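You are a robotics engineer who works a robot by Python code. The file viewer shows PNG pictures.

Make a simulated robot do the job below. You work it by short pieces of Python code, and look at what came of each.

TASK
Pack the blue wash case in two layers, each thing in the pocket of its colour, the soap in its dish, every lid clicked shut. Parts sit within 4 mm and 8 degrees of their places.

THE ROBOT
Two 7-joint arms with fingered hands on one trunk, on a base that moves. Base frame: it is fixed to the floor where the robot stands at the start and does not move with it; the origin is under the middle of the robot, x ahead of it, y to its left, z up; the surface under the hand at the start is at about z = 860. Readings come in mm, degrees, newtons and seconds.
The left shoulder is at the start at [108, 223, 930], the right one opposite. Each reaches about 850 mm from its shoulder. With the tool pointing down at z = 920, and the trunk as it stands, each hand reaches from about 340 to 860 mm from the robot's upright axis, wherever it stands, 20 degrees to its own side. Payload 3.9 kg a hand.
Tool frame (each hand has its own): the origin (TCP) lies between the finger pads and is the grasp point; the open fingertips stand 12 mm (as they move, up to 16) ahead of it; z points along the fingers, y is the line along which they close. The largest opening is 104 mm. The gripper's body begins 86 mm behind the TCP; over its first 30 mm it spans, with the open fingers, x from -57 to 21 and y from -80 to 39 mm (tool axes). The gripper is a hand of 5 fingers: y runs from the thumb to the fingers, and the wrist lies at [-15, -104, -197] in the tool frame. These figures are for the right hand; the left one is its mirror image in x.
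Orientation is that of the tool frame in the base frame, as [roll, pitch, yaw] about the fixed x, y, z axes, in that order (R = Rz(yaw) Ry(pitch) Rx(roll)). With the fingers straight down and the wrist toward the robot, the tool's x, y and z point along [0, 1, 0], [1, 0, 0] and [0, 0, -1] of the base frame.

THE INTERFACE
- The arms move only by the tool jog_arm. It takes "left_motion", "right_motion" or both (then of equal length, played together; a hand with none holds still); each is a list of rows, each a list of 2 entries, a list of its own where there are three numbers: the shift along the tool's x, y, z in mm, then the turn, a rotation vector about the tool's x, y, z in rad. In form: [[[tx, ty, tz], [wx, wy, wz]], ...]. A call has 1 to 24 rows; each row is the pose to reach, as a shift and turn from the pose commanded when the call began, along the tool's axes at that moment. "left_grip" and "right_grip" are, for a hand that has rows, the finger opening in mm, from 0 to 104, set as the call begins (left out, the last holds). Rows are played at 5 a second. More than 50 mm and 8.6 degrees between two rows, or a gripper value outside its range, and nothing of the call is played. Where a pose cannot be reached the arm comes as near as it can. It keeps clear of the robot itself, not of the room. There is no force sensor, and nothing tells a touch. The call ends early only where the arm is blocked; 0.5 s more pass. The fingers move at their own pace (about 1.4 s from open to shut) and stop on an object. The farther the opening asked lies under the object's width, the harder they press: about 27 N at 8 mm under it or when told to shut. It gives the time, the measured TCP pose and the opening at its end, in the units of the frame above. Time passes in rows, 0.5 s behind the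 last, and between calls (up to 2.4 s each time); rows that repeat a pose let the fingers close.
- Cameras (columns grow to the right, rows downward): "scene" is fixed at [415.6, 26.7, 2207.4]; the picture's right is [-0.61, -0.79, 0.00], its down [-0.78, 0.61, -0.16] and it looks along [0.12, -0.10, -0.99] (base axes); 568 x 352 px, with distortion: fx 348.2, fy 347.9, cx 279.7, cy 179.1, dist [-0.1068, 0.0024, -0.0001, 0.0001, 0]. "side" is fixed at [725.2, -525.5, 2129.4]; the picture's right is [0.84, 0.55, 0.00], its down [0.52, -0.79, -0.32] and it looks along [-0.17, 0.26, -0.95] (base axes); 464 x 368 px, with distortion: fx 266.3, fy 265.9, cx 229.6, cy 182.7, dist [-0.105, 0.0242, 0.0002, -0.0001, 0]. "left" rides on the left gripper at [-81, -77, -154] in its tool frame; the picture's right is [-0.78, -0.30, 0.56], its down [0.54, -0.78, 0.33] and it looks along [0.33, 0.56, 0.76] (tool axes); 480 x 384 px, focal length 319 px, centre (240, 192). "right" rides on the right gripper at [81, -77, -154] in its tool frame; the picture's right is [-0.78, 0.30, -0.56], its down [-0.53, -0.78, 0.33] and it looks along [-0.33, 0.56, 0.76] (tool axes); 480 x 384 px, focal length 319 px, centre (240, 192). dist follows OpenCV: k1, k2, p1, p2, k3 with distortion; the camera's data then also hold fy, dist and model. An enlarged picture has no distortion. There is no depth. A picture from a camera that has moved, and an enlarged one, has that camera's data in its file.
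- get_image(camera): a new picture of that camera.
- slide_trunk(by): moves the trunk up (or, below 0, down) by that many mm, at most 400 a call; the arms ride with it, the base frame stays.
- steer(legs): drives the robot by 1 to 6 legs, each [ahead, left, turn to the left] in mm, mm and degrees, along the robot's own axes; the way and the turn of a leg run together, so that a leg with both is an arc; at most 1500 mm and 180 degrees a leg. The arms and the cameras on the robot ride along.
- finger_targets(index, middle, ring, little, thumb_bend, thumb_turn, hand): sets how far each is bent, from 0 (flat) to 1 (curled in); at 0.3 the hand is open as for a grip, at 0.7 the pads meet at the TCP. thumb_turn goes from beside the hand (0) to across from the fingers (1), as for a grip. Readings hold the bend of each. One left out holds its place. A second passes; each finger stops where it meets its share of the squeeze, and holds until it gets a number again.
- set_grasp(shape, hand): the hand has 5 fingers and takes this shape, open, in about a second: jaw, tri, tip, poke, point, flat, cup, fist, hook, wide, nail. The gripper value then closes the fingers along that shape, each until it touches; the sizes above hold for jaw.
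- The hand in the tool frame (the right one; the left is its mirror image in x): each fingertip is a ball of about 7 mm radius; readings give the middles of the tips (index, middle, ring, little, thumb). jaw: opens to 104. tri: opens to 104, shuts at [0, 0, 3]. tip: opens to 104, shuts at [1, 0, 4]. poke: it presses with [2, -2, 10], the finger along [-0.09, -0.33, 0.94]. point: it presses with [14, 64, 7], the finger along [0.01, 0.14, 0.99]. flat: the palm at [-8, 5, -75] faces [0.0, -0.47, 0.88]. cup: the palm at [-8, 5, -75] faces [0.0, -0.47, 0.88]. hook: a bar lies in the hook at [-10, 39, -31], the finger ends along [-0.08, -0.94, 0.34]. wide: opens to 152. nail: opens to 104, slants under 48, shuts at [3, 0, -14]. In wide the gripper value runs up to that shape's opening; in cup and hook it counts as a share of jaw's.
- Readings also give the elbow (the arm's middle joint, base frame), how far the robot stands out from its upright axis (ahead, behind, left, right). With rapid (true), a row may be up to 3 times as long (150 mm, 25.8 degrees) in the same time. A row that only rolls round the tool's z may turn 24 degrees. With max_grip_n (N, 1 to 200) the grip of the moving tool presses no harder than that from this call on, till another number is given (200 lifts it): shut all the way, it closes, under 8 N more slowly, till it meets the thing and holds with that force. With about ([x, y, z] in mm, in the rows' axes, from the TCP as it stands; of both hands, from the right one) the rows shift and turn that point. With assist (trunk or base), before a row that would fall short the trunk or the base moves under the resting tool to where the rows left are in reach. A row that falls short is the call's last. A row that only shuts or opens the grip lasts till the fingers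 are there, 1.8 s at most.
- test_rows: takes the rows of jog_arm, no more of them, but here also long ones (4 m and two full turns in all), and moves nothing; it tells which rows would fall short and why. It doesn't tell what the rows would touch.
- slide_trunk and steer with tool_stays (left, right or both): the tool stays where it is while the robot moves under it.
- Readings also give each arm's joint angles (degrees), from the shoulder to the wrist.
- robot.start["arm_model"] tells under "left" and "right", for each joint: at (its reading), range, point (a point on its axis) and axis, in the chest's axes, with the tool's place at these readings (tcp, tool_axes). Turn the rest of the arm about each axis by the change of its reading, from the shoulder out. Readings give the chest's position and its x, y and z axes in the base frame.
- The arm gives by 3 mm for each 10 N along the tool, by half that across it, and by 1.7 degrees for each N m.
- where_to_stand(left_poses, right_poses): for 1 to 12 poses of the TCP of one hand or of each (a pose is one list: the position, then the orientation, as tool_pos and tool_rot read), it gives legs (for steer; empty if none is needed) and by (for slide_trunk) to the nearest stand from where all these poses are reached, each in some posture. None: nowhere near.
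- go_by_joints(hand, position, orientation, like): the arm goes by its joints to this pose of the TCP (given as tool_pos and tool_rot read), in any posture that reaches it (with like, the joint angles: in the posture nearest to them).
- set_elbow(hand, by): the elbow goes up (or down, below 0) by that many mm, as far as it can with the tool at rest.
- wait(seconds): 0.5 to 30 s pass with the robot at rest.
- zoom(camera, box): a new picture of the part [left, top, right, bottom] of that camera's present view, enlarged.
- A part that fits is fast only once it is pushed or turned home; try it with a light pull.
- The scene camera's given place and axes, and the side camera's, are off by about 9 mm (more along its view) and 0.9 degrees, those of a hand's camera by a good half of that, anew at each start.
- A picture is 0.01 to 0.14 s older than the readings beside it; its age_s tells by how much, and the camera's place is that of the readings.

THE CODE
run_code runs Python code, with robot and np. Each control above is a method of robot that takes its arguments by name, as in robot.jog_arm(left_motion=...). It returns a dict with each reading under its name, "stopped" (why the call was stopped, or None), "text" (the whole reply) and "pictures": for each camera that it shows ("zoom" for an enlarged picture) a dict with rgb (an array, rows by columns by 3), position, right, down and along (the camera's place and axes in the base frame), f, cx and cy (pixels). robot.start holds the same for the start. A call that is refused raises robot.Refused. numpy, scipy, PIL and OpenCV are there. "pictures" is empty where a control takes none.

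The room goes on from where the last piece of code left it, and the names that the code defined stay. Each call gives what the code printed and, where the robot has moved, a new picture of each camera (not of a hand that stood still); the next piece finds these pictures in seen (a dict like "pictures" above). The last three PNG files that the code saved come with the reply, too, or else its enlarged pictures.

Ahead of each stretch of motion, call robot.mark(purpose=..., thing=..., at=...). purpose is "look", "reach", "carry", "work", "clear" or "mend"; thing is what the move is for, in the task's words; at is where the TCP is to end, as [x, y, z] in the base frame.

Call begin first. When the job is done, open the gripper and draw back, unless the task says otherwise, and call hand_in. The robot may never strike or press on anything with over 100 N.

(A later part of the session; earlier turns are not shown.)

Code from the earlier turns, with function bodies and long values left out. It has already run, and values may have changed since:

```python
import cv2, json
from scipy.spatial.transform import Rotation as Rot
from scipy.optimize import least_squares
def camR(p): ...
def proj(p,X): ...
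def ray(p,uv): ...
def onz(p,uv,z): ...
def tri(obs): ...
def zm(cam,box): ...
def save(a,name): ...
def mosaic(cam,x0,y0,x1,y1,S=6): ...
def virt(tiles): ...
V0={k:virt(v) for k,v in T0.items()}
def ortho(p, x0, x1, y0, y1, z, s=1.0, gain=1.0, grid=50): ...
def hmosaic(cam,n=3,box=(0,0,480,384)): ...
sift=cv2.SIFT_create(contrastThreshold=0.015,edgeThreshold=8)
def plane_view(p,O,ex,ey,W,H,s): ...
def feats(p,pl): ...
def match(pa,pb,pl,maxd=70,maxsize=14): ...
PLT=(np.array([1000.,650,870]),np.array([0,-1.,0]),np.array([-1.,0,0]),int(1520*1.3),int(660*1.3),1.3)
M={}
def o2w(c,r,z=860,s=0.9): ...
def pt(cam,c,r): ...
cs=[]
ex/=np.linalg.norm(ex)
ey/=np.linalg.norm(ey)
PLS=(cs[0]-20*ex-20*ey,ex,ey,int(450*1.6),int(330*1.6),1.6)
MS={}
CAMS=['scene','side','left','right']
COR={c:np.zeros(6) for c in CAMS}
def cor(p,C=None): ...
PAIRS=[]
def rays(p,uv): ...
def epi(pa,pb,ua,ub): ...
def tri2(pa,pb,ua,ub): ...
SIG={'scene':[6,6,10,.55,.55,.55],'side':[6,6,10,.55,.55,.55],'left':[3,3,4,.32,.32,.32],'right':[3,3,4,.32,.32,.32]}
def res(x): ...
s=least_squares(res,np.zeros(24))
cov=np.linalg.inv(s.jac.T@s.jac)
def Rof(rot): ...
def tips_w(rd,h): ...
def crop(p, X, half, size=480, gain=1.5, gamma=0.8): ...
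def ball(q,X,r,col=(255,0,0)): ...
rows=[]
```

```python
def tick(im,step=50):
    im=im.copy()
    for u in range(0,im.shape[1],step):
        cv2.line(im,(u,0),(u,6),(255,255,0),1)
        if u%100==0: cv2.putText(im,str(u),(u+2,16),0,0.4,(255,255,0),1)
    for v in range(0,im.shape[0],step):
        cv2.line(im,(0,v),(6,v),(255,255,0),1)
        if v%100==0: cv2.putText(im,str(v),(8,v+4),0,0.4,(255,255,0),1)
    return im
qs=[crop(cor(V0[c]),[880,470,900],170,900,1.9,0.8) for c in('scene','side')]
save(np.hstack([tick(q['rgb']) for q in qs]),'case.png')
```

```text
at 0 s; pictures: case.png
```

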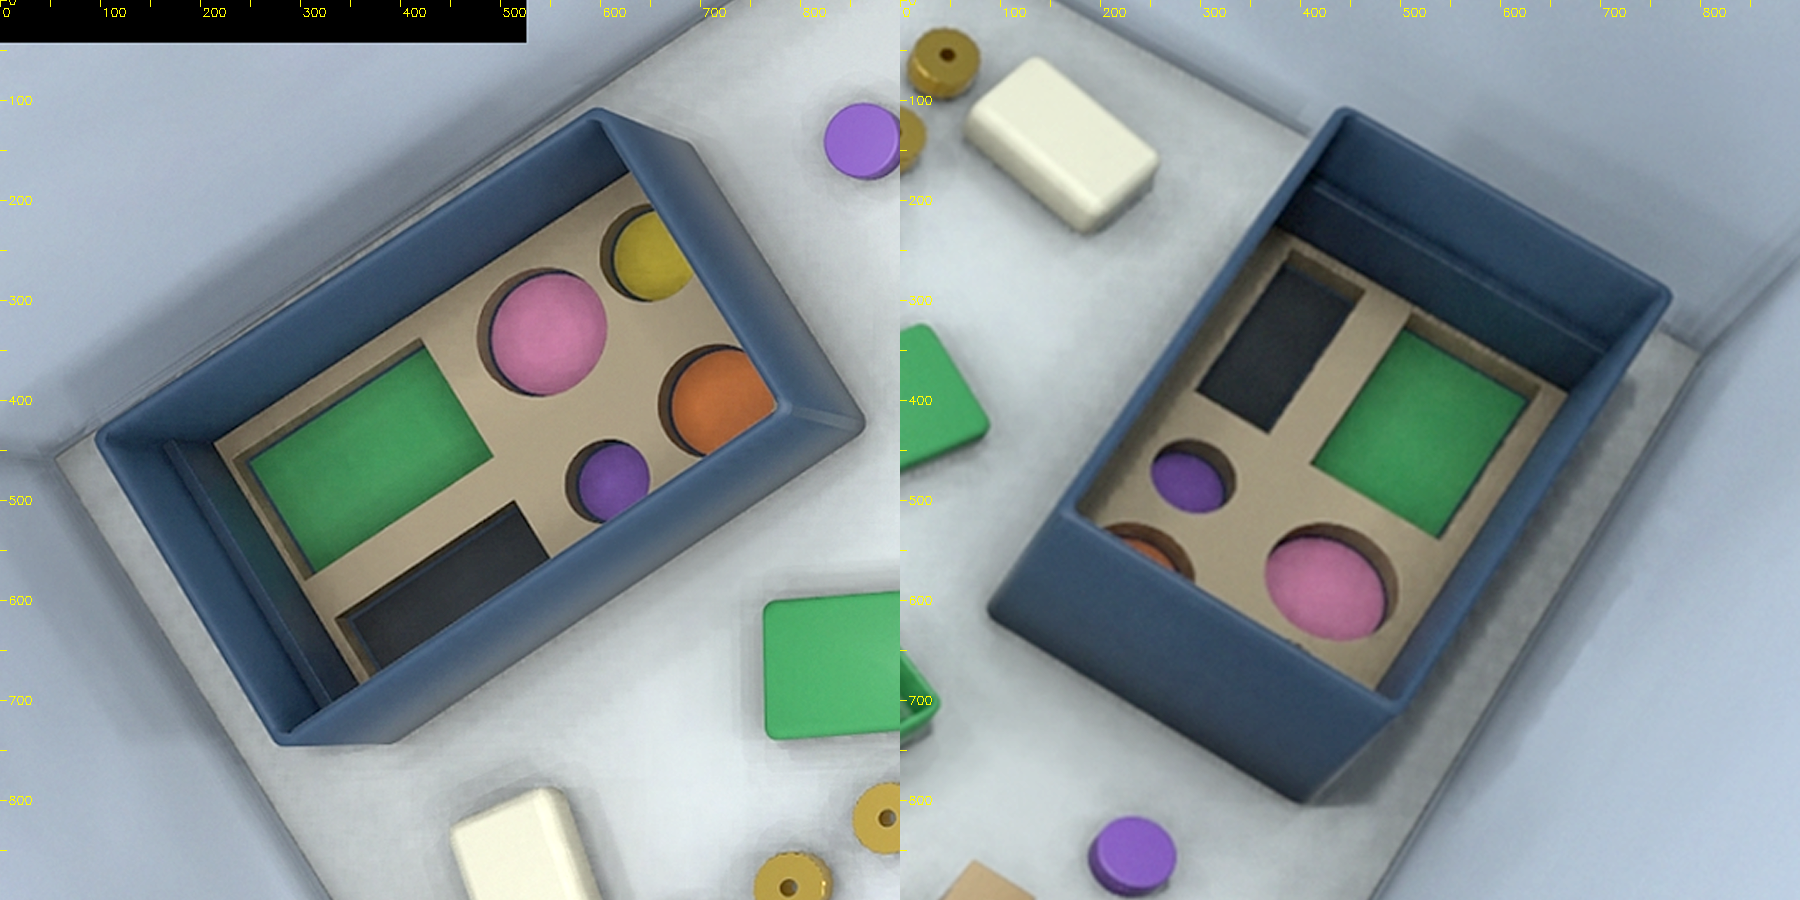

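```python
np.set_printoptions(suppress=True,precision=1,linewidth=170)
def T2(qs,*uvs,name=''):
    X,e=tri([(q,uv) for q,uv in zip(qs,uvs) if uv is not None]); print(name,X.round(1),np.round(e,1)); return X
for n,a,b in [('rimA',(99,438),(769,296)),('rimB',(598,112),(497,708)),('rimC',(785,409),(168,512)),('rimD',(282,742),(445,110)),('botC',(866,425),(88,607)),('botB',(690,143),(404,803)),
 ('gFL',(233,457),(640,386)),('gFR',(421,339),(539,540)),('gNR',(493,457),(410,464)),('gNL',(305,579),(511,311)),('gFLbot',(250,460),(626,401)),
 ('bFL',(336,617),(465,291)),('bFR',(514,501),(368,433)),('pink',(542,331),(431,582)),('purple',(608,481),(293,476)),('insFL',(213,442),(668,394)),('ledgeF',(165,447),(706,354)),('tablecorner',(55,459),(800,362))]:
    T2(qs,a,b,name=n)
def pair(X,half,size=600,cams=('scene','side'),V=None,gain=1.7):
    V=V or V0
    return [crop(cor(V[c]),X,half,size,gain,0.8) for c in cams]
def show(qss,name):
    save(np.vstack([np.hstack([tick(q['rgb']) for q in qs_]) for qs_ in qss]),name)
qJ=pair([450,-740,880],120,900); show([qJ],'jars.png')
qT=pair([840,-430,880],150,900); show([qT],'tray.png')
qD=pair([750,390,880],200,900); show([qD],'dish.png')
```

```text
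rimA [943.1 550.3 953.3] [0.7 0.7]
rimB [929.5 338.7 956.7] [0.4 0.4]
rimC [798.4 347.3 954.3] [0.6 0.6]
rimD [809.9 556.6 955.9] [0.4 0.4]
botC [795.7 344.  886.1] [0.6 0.6]
botB [929.4 336.6 883.1] [1.4 1.4]
gFL [929.1 537.3 897.6] [0. 0.]
gFR [924.6 457.5 894.1] [0.5 0.5]
gNR [870.4 461.  893.6] [0.4 0.4]
gNL [874.4 541.6 896.4] [0.1 0.1]
gFLbot [928.9 537.4 886.6] [0.4 0.4]
bFL [855.8 540.8 895.4] [0.3 0.3]
bFR [851.2 463.6 894.7] [0.4 0.4]
pink [898.4 419.  894.1] [0.1 0.1]
purple [835.5 431.2 894.6] [0.3 0.3]
insFL [939.4 541.  896.2] [0.3 0.3]
ledgeF [941.  548.5 915.3] [0.3 0.3]
tablecorner [980.7 601.8 873.6] [0.4 0.4]
at 0 s; pictures: jars.png, tray.png, dish.png
```

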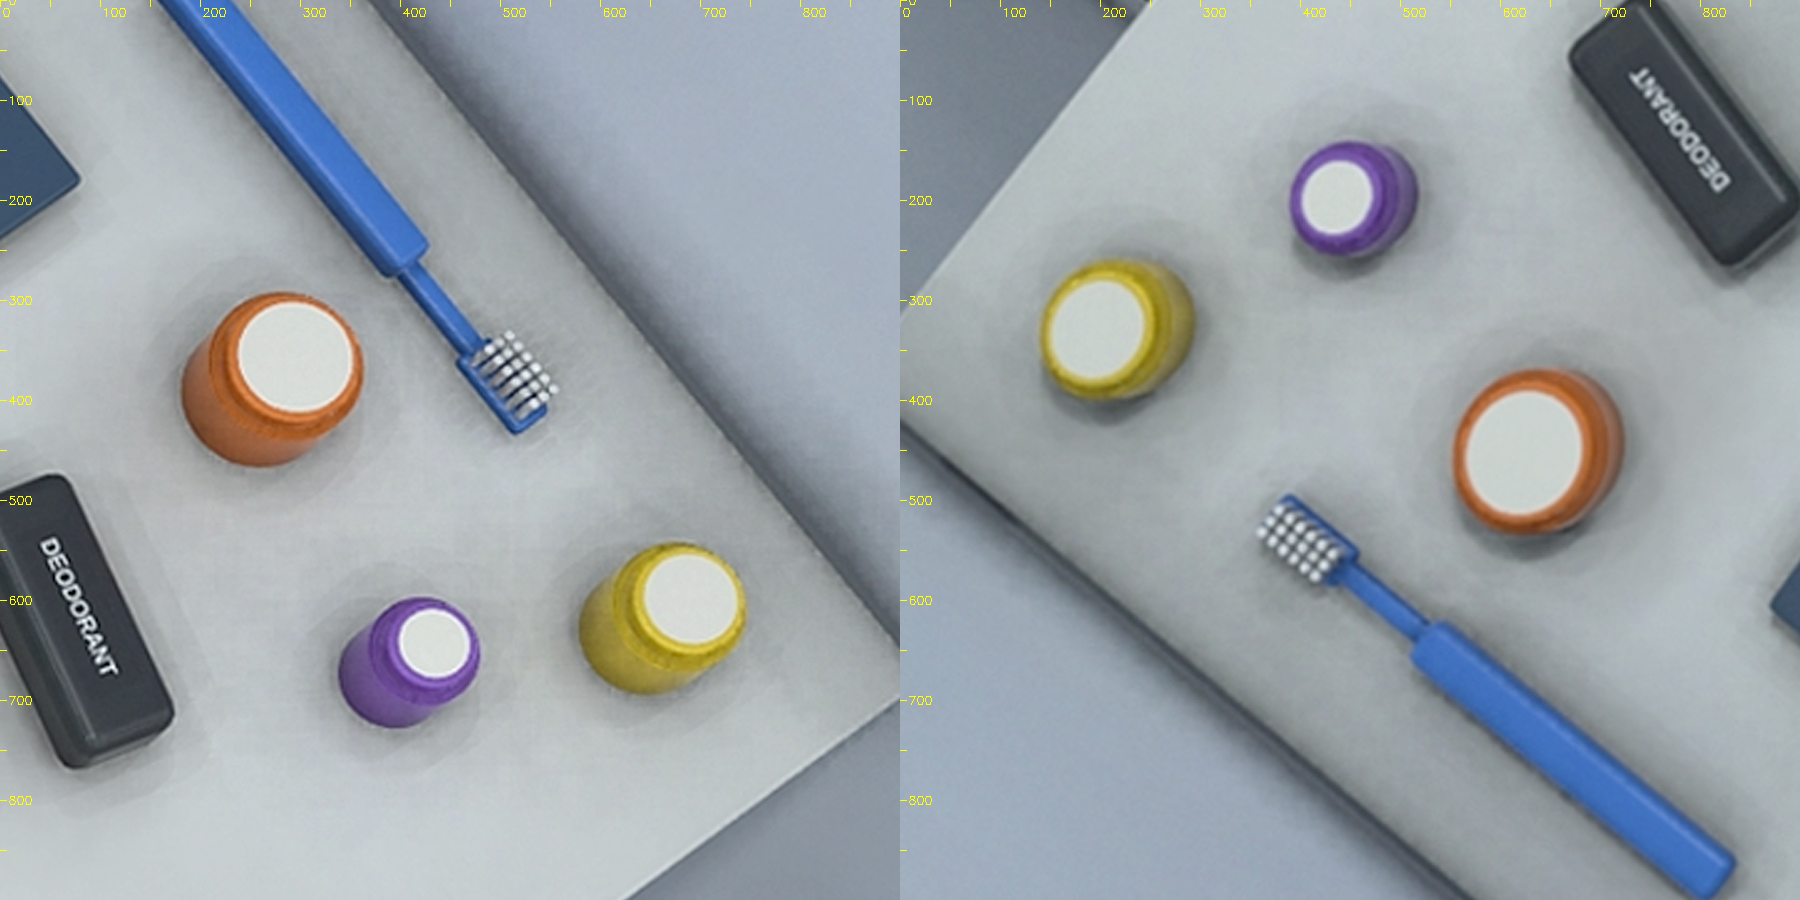

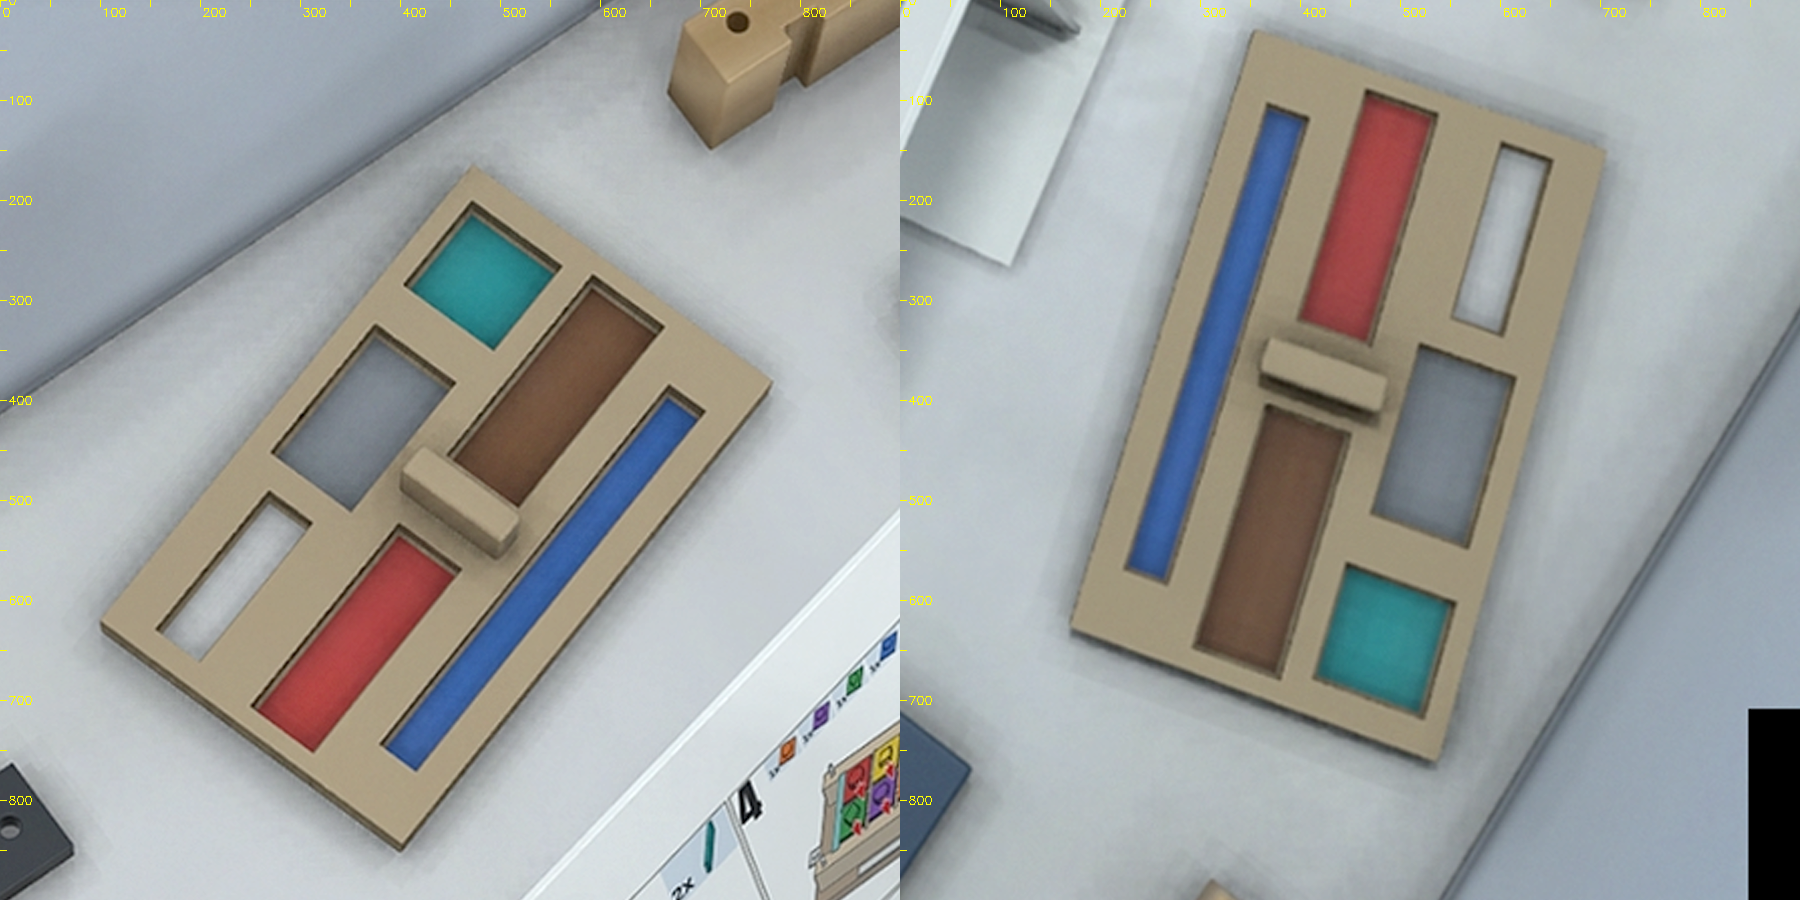

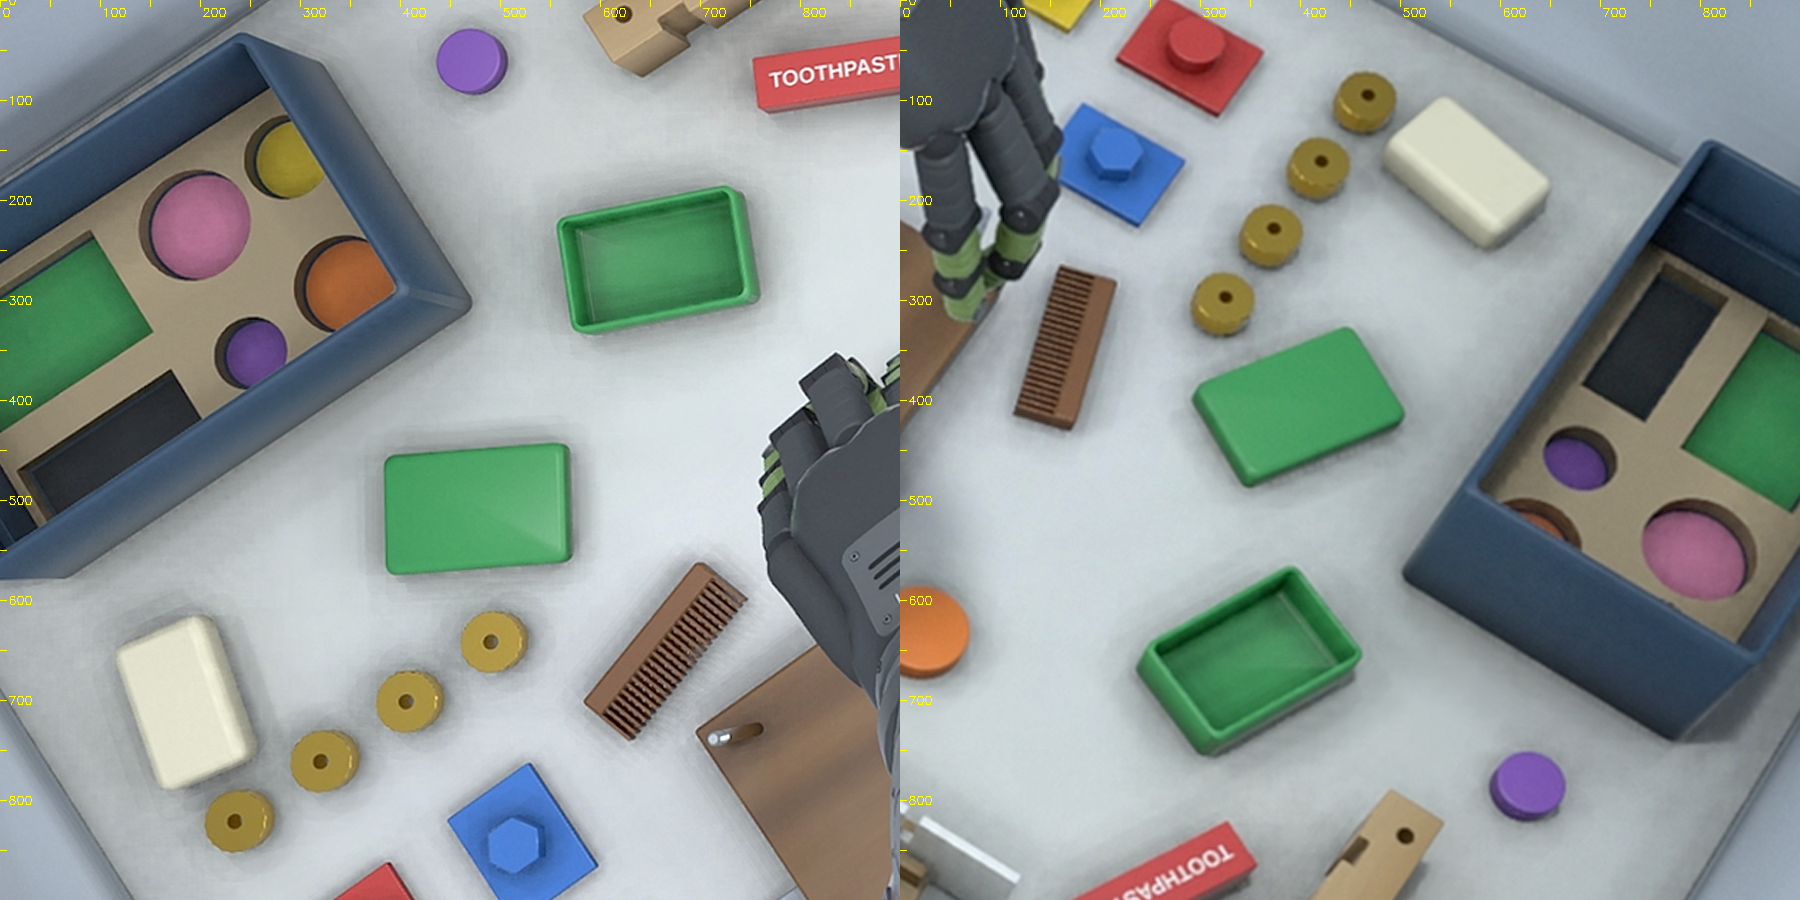

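```python
for n,a,b in [('orange top',(296,356),(624,452)),('purple top',(434,643),(437,197)),('yellow top',(692,599),(197,329)),('deo D',(50,543),(823,183)),('brush neck top',(410,255),(528,638)),('bristle',(509,335),(415,577))]: T2(qJ,a,b,name=n)
for n,a,b in [('tray FR',(474,167),(538,761)),('tray NR',(773,382),(171,625)),('tray NL',(403,845),(354,31)),('tray FL',(102,622),(706,152)),('teal FR',(472,201),(524,717)),('teal FRbot',(472,214),(520,711)),('teal NR',(562,266),(412,677)),('teal FL',(404,285),(556,602)),
 ('blue NL',(416,770),(367,103)),('blue FL',(381,745),(409,117)),('blue FR',(669,385),(268,584)),('red NL',(313,752),(466,90)),('red FL',(251,705),(538,114)),('red FR',(399,524),(470,345)),('handle top',(466,490),(424,375))]: T2(qT,a,b,name=n)
for n,a,b in [('dish a',(560,220),(459,654)),('dish b',(730,189),(311,740)),('dish c',(746,302),(252,651)),('dish d',(576,330),(391,570)),('lid a',(387,458),(503,411)),('lid b',(560,446),(349,474)),('lid c',(563,558),(297,394)),('lid d',(389,572),(449,328)),('purple lid',(470,61),(629,781)),('nut',(490,642),(325,297)),('comb a',(700,564),(171,421)),('comb b',(586,702),(215,280))]: T2(qD,a,b,name=n)
qM=pair([840,60,880],220,900); show([qM],'mid.png')
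qL=pair([680,-680,880],170,900); show([qL],'lid.png')
qP=[pair([465,20,880],50,450),pair([415,-200,880],50,450),pair([445,445,880],50,450)]
show([qP[0]+qP[1],qP[2]+pair([640,195,880],50,450)],'pink.png')
```

```text
orange top [ 493.5 -711.   904.4] [0.1 0.1]
purple top [ 412.4 -688.1  903.6] [0.1 0.1]
yellow top [ 380.3 -749.   903.4] [0.2 0.2]
deo D [ 494.9 -629.6  898.5] [0.3 0.3]
brush neck top [ 497.3 -763.9  886.2] [0.1 0.1]
bristle [ 464.1 -767.7  889.9] [0. 0.]
tray FR [ 912.2 -496.7  885.4] [0.4 0.4]
tray NR [ 790.9 -527.1  886.3] [0.4 0.4]
tray NL [ 741.  -331.2  884.4] [0.2 0.2]
tray FL [ 862.2 -300.1  885.2] [0.4 0.4]
teal FR [ 901.7 -487.7  888.2] [0. 0.]
teal FRbot [ 900.3 -486.8  882.8] [0.2 0.2]
teal NR [ 865.2 -497.2  887.6] [0.1 0.1]
teal FL [ 892.8 -451.8  886.6] [0. 0.]
blue NL [ 757.5 -349.7  887.4] [0. 0.]
blue FL [ 771.6 -345.9  887.1] [0.3 0.3]
blue FR [ 810.9 -499.   887.2] [0.1 0.1]
red NL [ 783.5 -327.2  886.1] [0. 0.]
red FL [ 808.2 -320.8  887.6] [0.1 0.1]
red FR [ 827.7 -398.2  887. ] [0. 0.]
handle top [ 817.9 -416.5  905.5] [0.4 0.4]
dish a [797.5 287.8 901.5] [0.2 0.2]
dish b [764.  221.2 894.9] [0.6 0.6]
dish c [721.7 246.7 889.7] [1.4 1.4]
dish d [754.9 311.5 895.9] [0.1 0.1]
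lid a [760.3 409.8 894.7] [0. 0.]
lid b [718.4 347.4 890.7] [0.5 0.5]
lid c [680.  377.3 881. ] [0. 0.]
lid d [721.  439.7 887.8] [0.5 0.5]
purple lid [885.4 281.2 889.5] [0.3 0.3]
nut [667.6 420.4 892.1] [0.1 0.1]
comb a [639.7 329.5 887.6] [0.2 0.2]
comb b [621.7 403.2 888.9] [0.5 0.5]
at 0 s; pictures: mid.png, lid.png, pink.png
```

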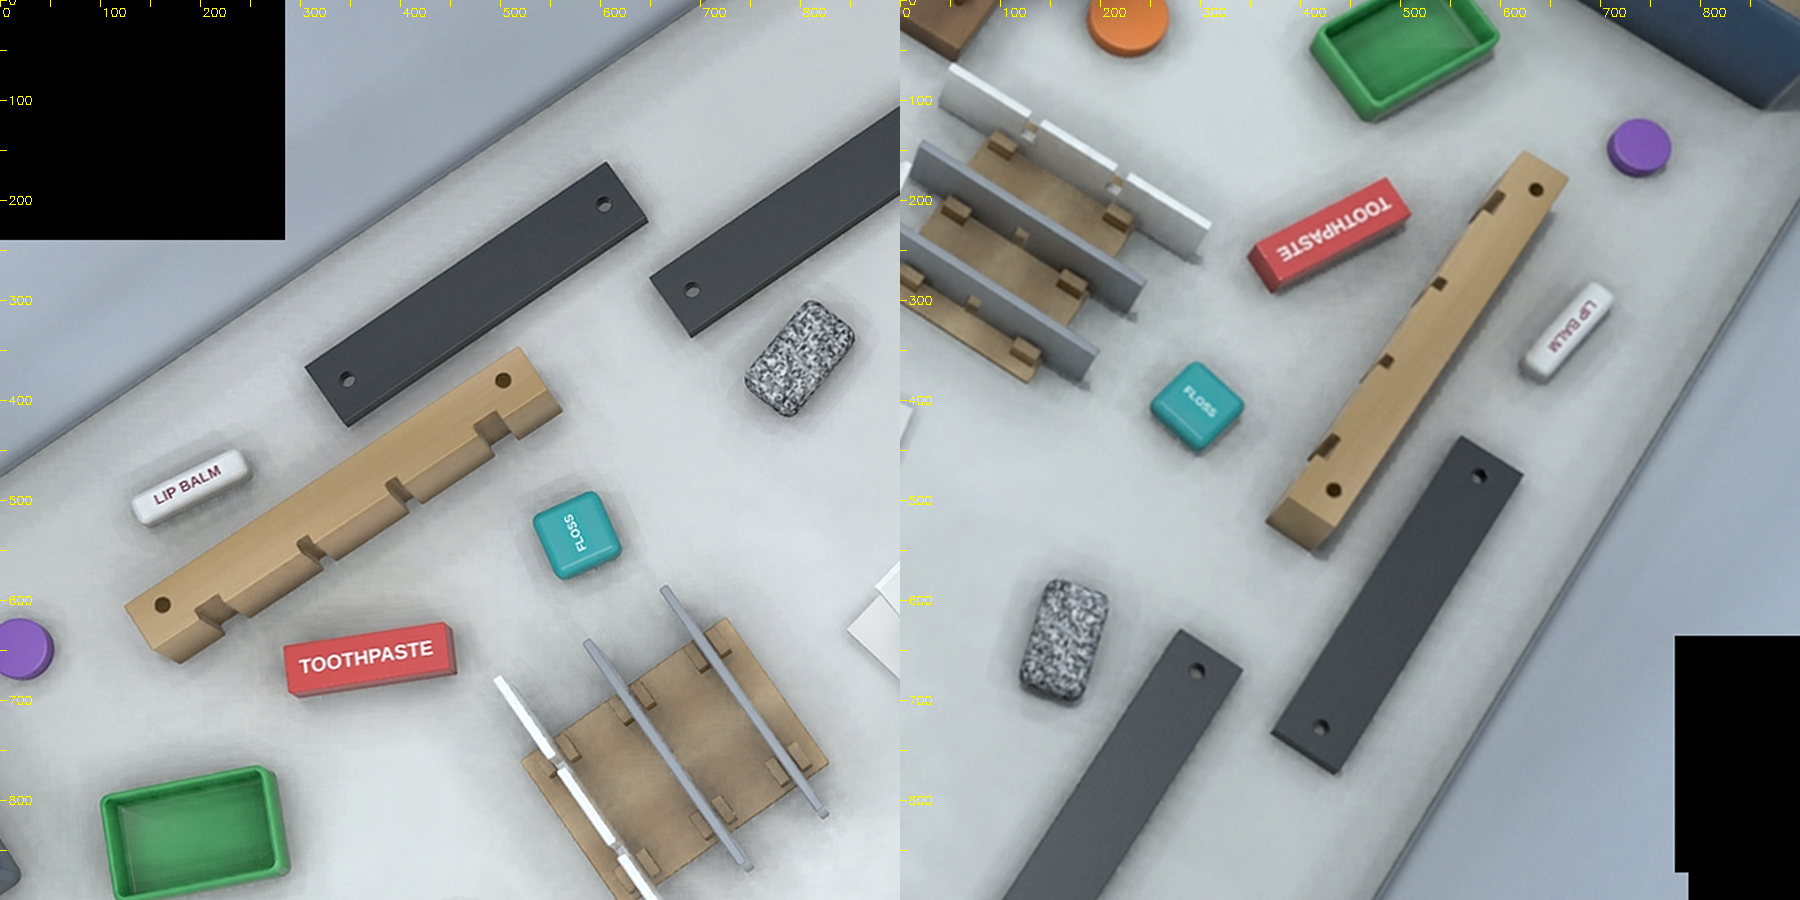

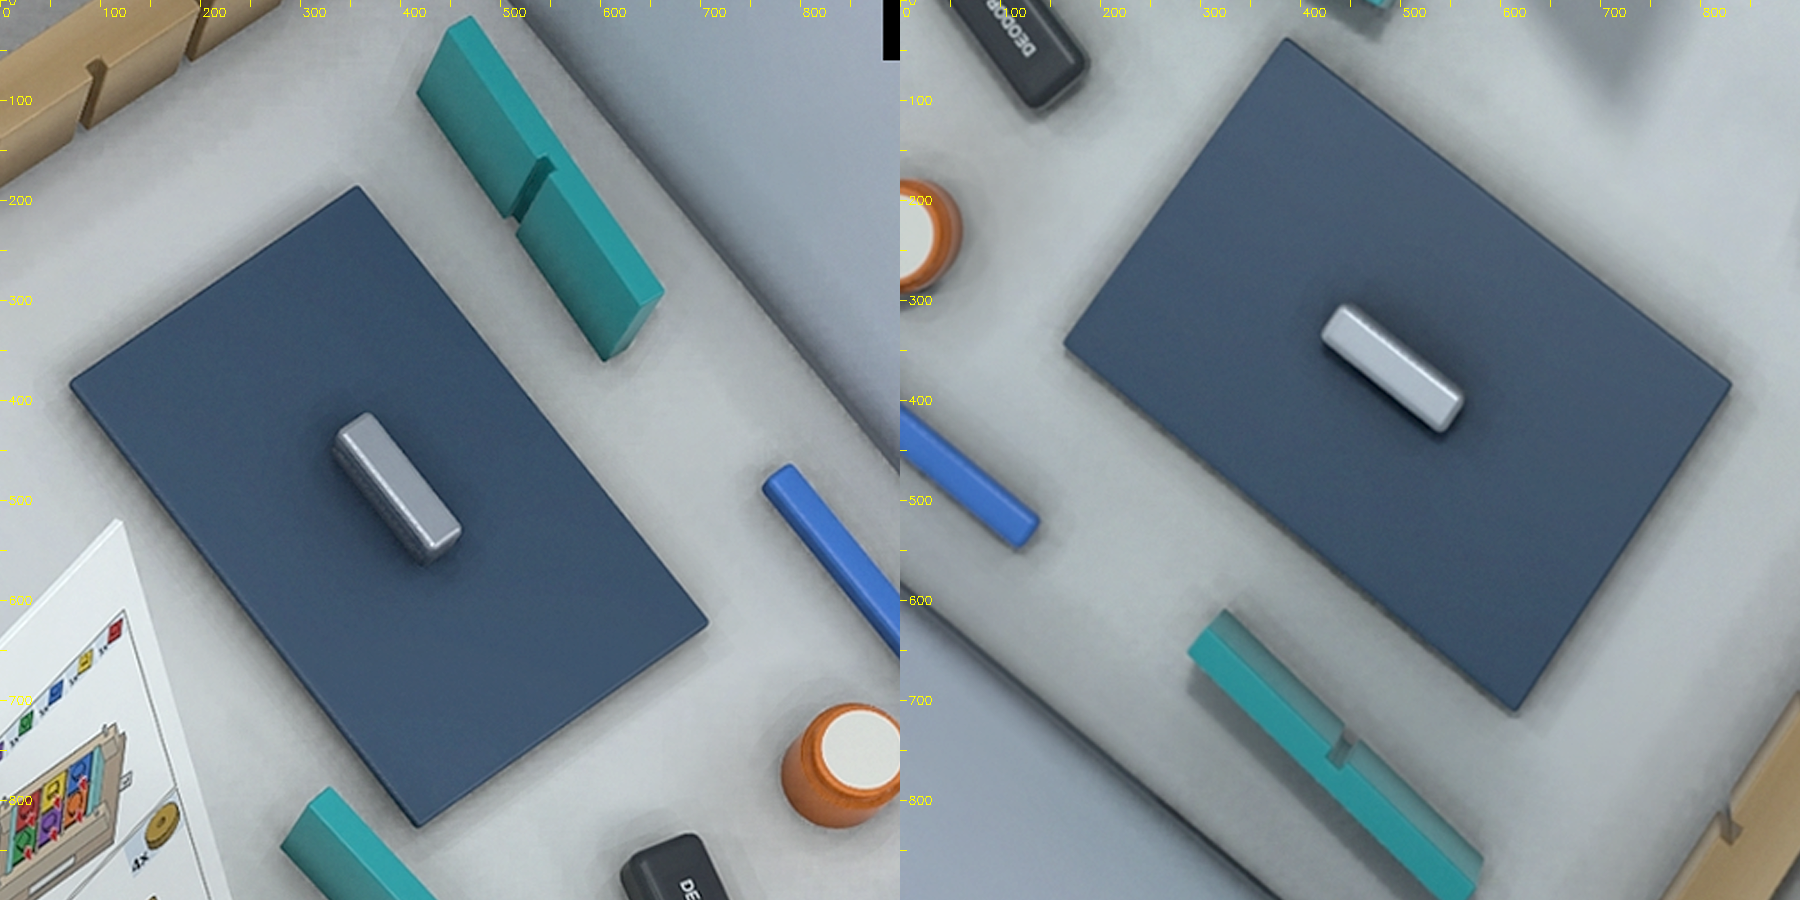

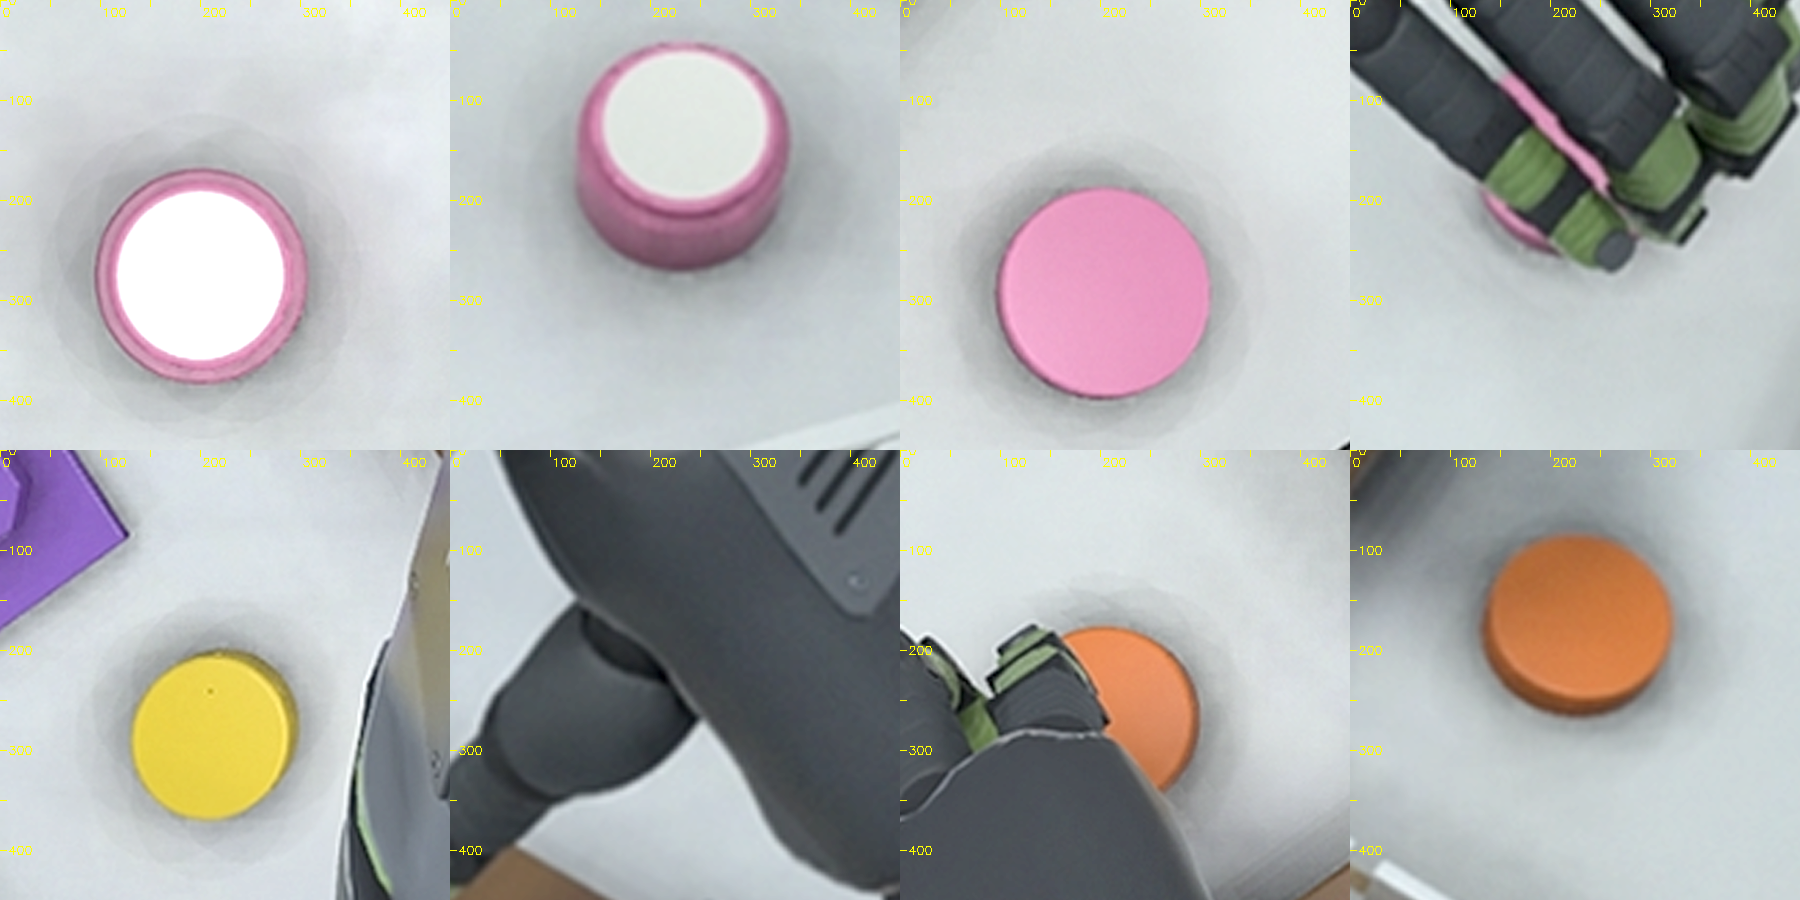

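```python
a=zm('side',[110,60,290,215]); a['cam']='side'
b=zm('scene',[220,200,450,352]); b['cam']='scene'
def big(cam,box,n=2):
    x0,y0,x1,y1=box; w=(x1-x0)/n;h=(y1-y0)/n
    H,W=robot.start['pictures'][cam]['rgb'].shape[:2]
    v=virt([zm(cam,[max(0,x0+i*w-5),max(0,y0+j*h-5),min(W,x0+(i+1)*w+5),min(H,y0+(j+1)*h+5)]) for i in range(n) for j in range(n)]); v['cam']=cam; return v
A=big('side',[90,30,290,220],3); B=big('scene',[200,190,460,352],3)
save(tick(np.clip(255*(A['rgb']/255*1.5)**0.7,0,255).astype(np.uint8)),'rs.png'); save(tick(np.clip(255*(B['rgb']/255*1.5)**0.7,0,255).astype(np.uint8)),'rc.png')
```

```text
at 0 s; pictures: rs.png, rc.png
```

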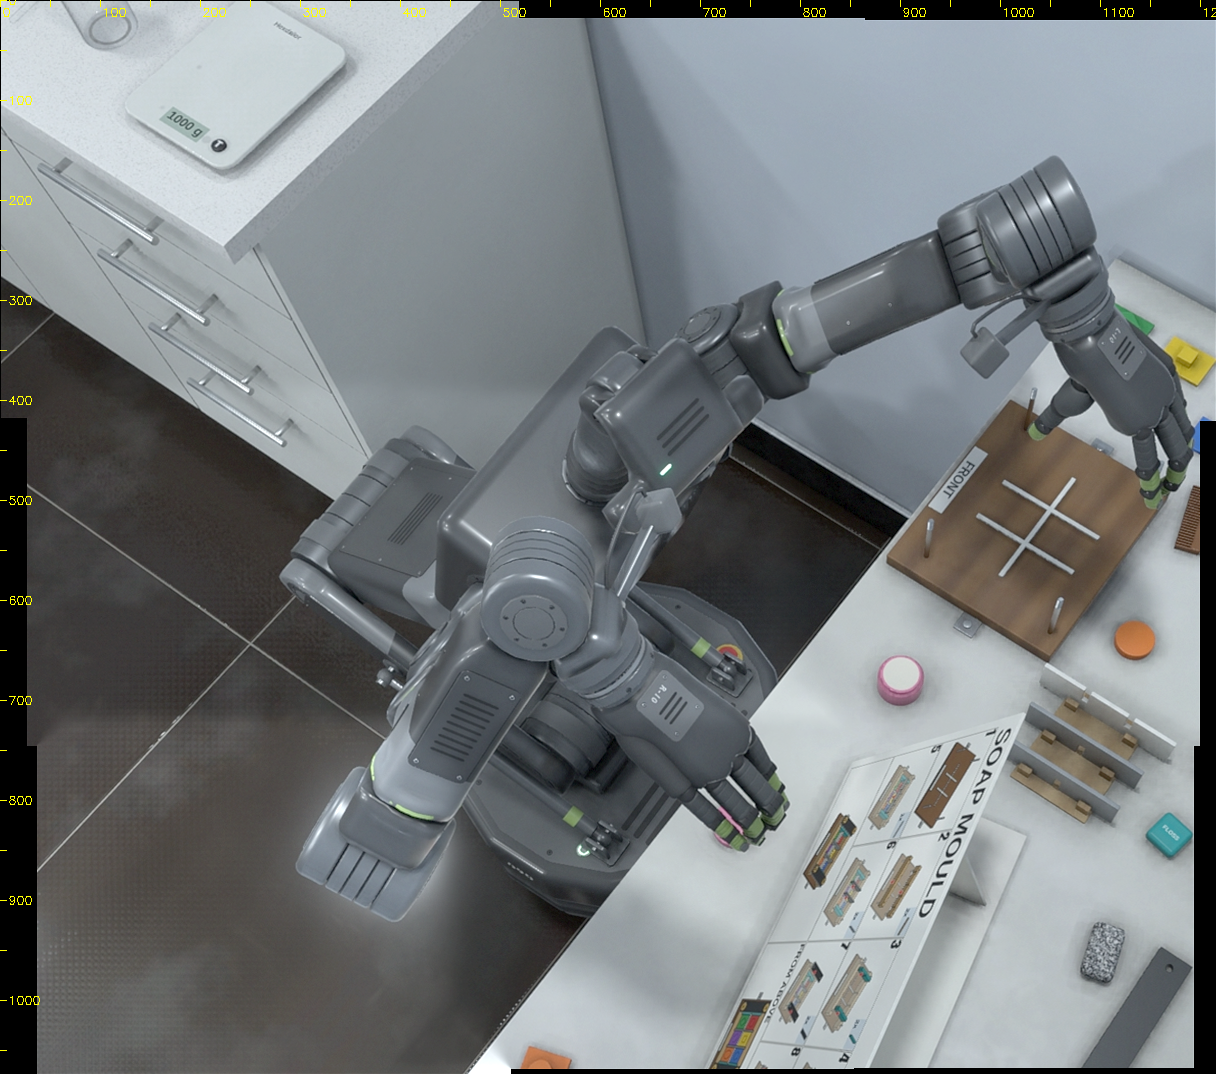

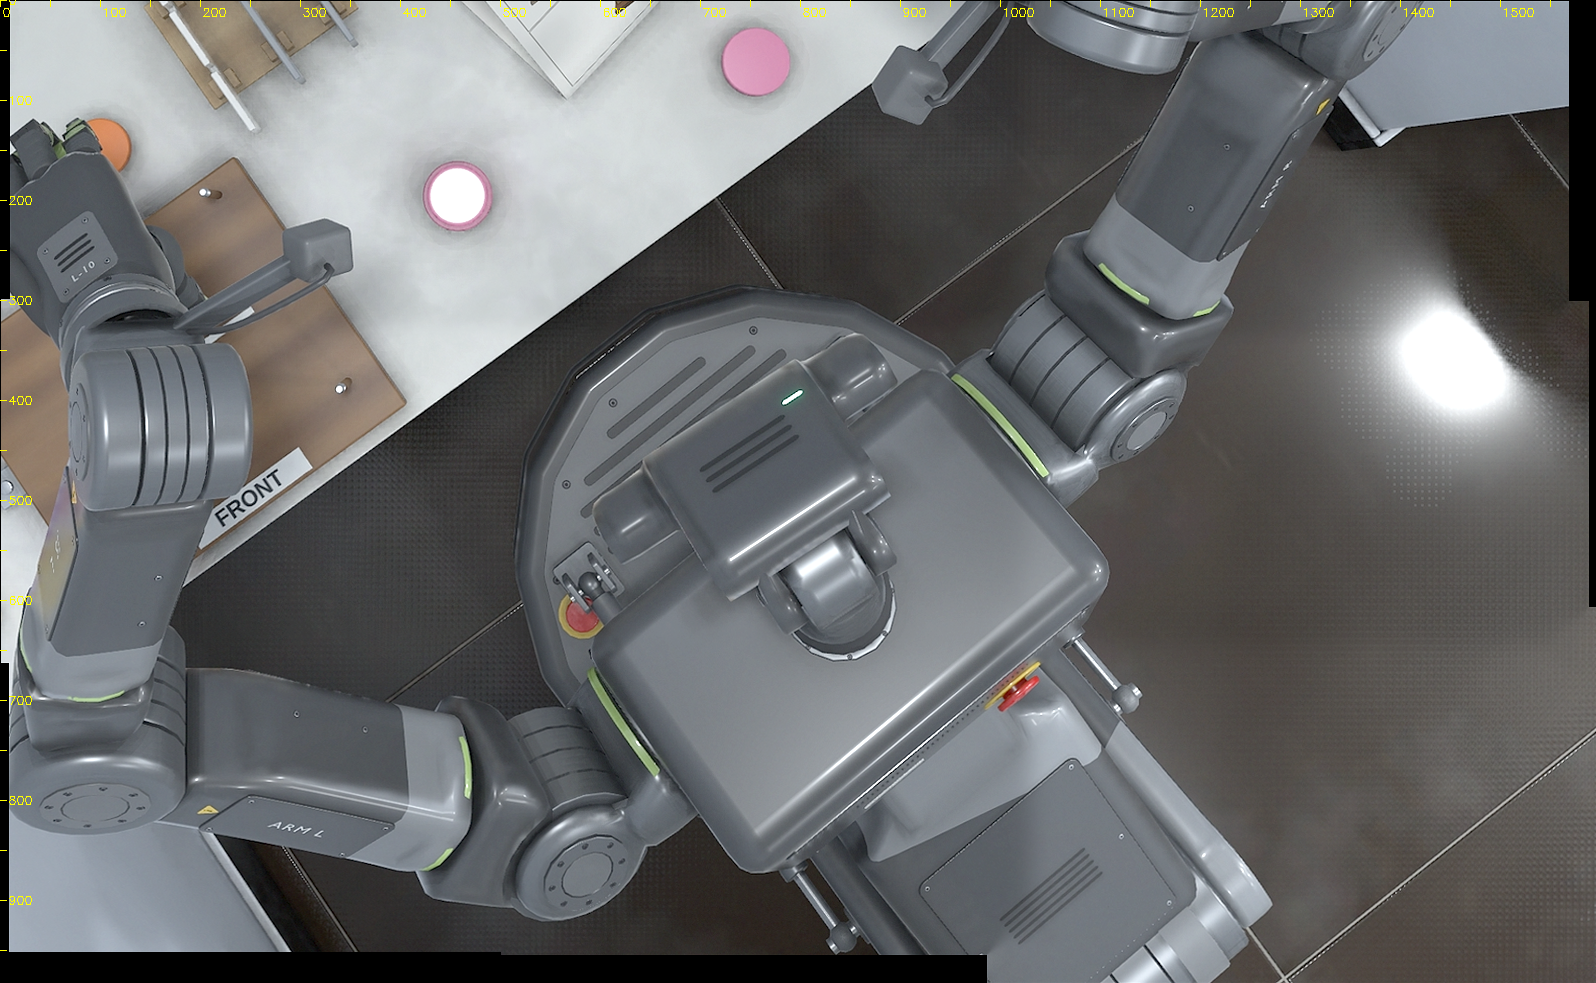

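```python
Ac=cor(A);Bc=cor(B)
print('vanity top corner',onz(Ac,(228,247),880),onz(Ac,(495,3),880),'wall/floor',onz(Ac,(733,457),0),onz(Ac,(880,547),0))
print('right wall end',onz(Bc,(1343,150),0),onz(Bc,(1378,148),0))
print('led',tri([(Ac,(666,469)),(Bc,(792,397))]),'chest fl', onz(Bc,(600,660),1000), 'base front',onz(Bc,(600,355),200))
for n,a,b in [('table NL',(253,547),(247,560)),('table NR',(1567,597),(1553,607)),('table FR',(1590,40),(1573,63)),('table FL',(270,0),(268,13))]:
    print(n, onz(cor(V0['scene']),proj(dict(V0['scene']),o2w(*a))[0],875), onz(cor(V0['side']),proj(dict(V0['side']),o2w(*b))[0],875))
AM=robot.start['arm_model']
def fk(h,q,full=False):
    m=AM[h]; R=np.eye(3); t=np.zeros(3); pts=[]; axs=[]
    for i in range(7):
        p=np.array(m['point'][i]); a=np.array(m['axis'][i]); a=a/np.linalg.norm(a)
        pts.append(R@p+t); axs.append(R@a)
        Ri=Rot.from_rotvec(a*np.radians(q[i]-m['at'][i])).as_matrix()
        t=t+R@(p-Ri@p); R=R@Ri
    P=R@np.array(m['tcp'])+t; Rt=R@np.array(m['tool_axes']).T
    return (P,Rt,np.array(pts),np.array(axs)) if full else (P,Rt)
def chest(rd): return np.array(rd['chest position']),np.array(rd['chest axes']).T
for h in('left','right'):
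    cp,cR=chest(robot.start); P,R_,pts,_=fk(h,robot.start[h+'_joint angles'],True); print(cp+cR@P, (cp+pts@cR.T).round(0).tolist())
for poses in ([[870,448,910,180,0,90]],[[895,370,910,180,0,125],[735,530,890,180,0,90],[435,445,890,180,0,90]]):
    print(robot.where_to_stand(left_poses=poses)['text'])
print(robot.where_to_stand(left_poses=[[870,448,910,180,0,90]],right_poses=[[380,-749,900,180,0,45],[493,-711,900,180,0,45]])['text'])
print(robot.where_to_stand(right_poses=[[820,-416,900,180,0,194]])['text'])
```

```text
vanity top corner [-477.7   73.8  880. ] [-451.5  538.2  880. ] wall/floor [-227.8  634.7    0. ] [100.6 624.2   0. ]
right wall end [ -86.2 -793.2    0. ] [-108.9 -826.2    0. ]
led (array([ 260.9,  -43.3, 1184.5]), [0.2867262371570043, 0.2867262371570109]) chest fl [ 184.2  131.7 1000. ] base front [267.2  18.2 200. ]
table NL [378.8 621.3 875. ] [378.7 625.4 875. ]
table NR [ 324.8 -802.9  875. ] [ 328.5 -803.2  875. ]
table FR [ 923.8 -825.1  875. ] [ 922.8 -825.2  875. ]
table FL [973.9 600.8 875. ] [977.6 603.5 875. ]
[ 544.1  184.  1149. ] [[107.0, 155.0, 930.0], [107.0, 224.0, 930.0], [177.0, 271.0, 981.0], [340.0, 365.0, 1113.0], [381.0, 322.0, 1192.0], [439.0, 199.0, 1346.0], [472.0, 199.0, 1302.0]]
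[ 437.3 -242.7 1182.7] [[107.0, -152.0, 930.0], [107.0, -222.0, 930.0], [147.0, -288.0, 991.0], [243.0, -428.0, 1146.0], [277.0, -384.0, 1228.0], [333.0, -257.0, 1380.0], [366.0, -257.0, 1336.0]]
legs: [[150.0, 150.0, 0.0], [0.0, 0.0, -15.0]]
by: 0.0
legs: [[150.0, 75.0, 0.0], [0.0, 0.0, -15.0]]
by: 0.0
legs: [[300.0, 0.0, 0.0], [0.0, 0.0, -15.0]]
by: 300.0
legs: [[300.0, -150.0, 0.0], [0.0, 0.0, 30.0]]
by: 300.0
at 0 s; pictures: scene, side
```

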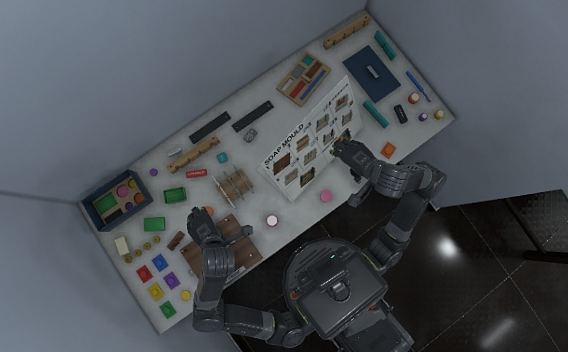

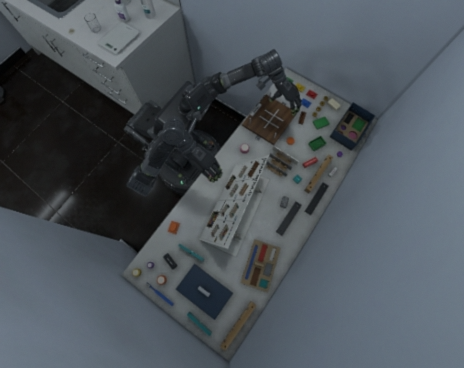

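```python
LOG=[]
def brief(r,hs=('left','right')):
    print('t',r.get('clock'),'stopped',r.get('stopped'))
    for h in hs:
        if h+'_tool_pos' in r:
            print(' ',h,r[h+'_tool_pos'],r[h+'_tool_rot'],'w',r[h+'_gripper_width'],r[h+'_shape'],'q',r[h+'_joint angles'],'elb',r[h+'_elbow'])
    print('  base',r.get('robot x, y, heading'),'chest',r.get('chest position'),'trunk',r.get('trunk travel left (down, up)'),'out',r.get('stands out'))
robot.mark(purpose='reach',thing='yellow jar',at=[441,-244,1180])
r=robot.slide_trunk(by=280,tool_stays='both'); LOG.append(r); RD=r
print(r['text'])
```

```text
clock: 4.9
left_tool_pos: [548.8, 182.4, 1146.8]
left_tool_rot: [-179.8, 0.0, 90.1]
left_gripper_width: 103.2
left_shape: jaw
left_bend: [0.3, 0.3, 0.3, 0.3, 0.3, 0.97]
left_fingertips: [[-5.4, 57.7, 3.1], [10.7, 58.8, 3.9], [27.2, 58.8, -0.2], [43.0, 56.5, -19.9], [-0.3, -58.7, 1.5]]
left_joint angles: [95.9, 42.8, -79.0, 98.1, 66.0, -82.6, 54.8]
left_elbow: [266.4, 430.7, 1270.4]
right_tool_pos: [442.0, -243.6, 1180.6]
right_tool_rot: [-179.7, 0.0, 90.0]
right_gripper_width: 103.7
right_shape: jaw
right_bend: [0.3, 0.3, 0.3, 0.3, 0.3, 0.97]
right_fingertips: [[5.5, 58.4, 3.2], [-10.9, 59.1, 4.4], [-28.2, 59.9, 0.1], [-44.3, 56.6, -19.7], [0.0, -59.2, 2.3]]
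right_joint angles: [122.6, 61.5, -101.0, 119.4, -99.5, 78.0, -120.9]
right_elbow: [160.2, -501.0, 1328.5]
trunk travel left (down, up): [-355.0, 36.0]
robot x, y, heading: [0.8, 0.7, 0.2]
stands out: [624.0, 331.0, 503.0, 572.0]
chest position: [-27.4, -0.9, 1240.6]
chest axes: [[1.0, 0.0, -0.0073], [0.0, 1.0, 0.0004], [0.0073, -0.0004, 1.0]]
at 5 s; pictures: scene, side
```

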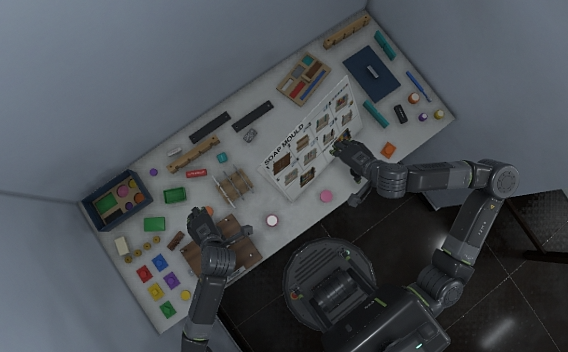

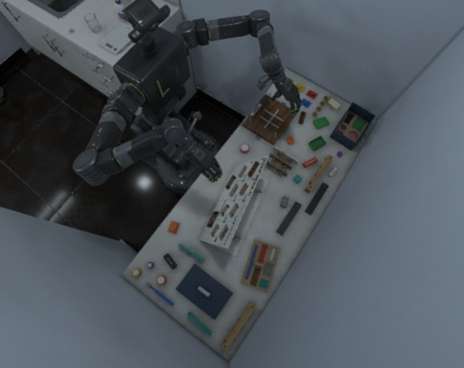

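```python
A=big('side',[70,0,290,220],3); B=big('scene',[200,190,500,352],3)
save(tick(np.clip(255*(A['rgb']/255*1.5)**0.7,0,255).astype(np.uint8)),'rs.png'); save(tick(np.clip(255*(B['rgb']/255*1.5)**0.7,0,255).astype(np.uint8)),'rc.png')
```

```text
at 5 s; pictures: rs.png, rc.png
```

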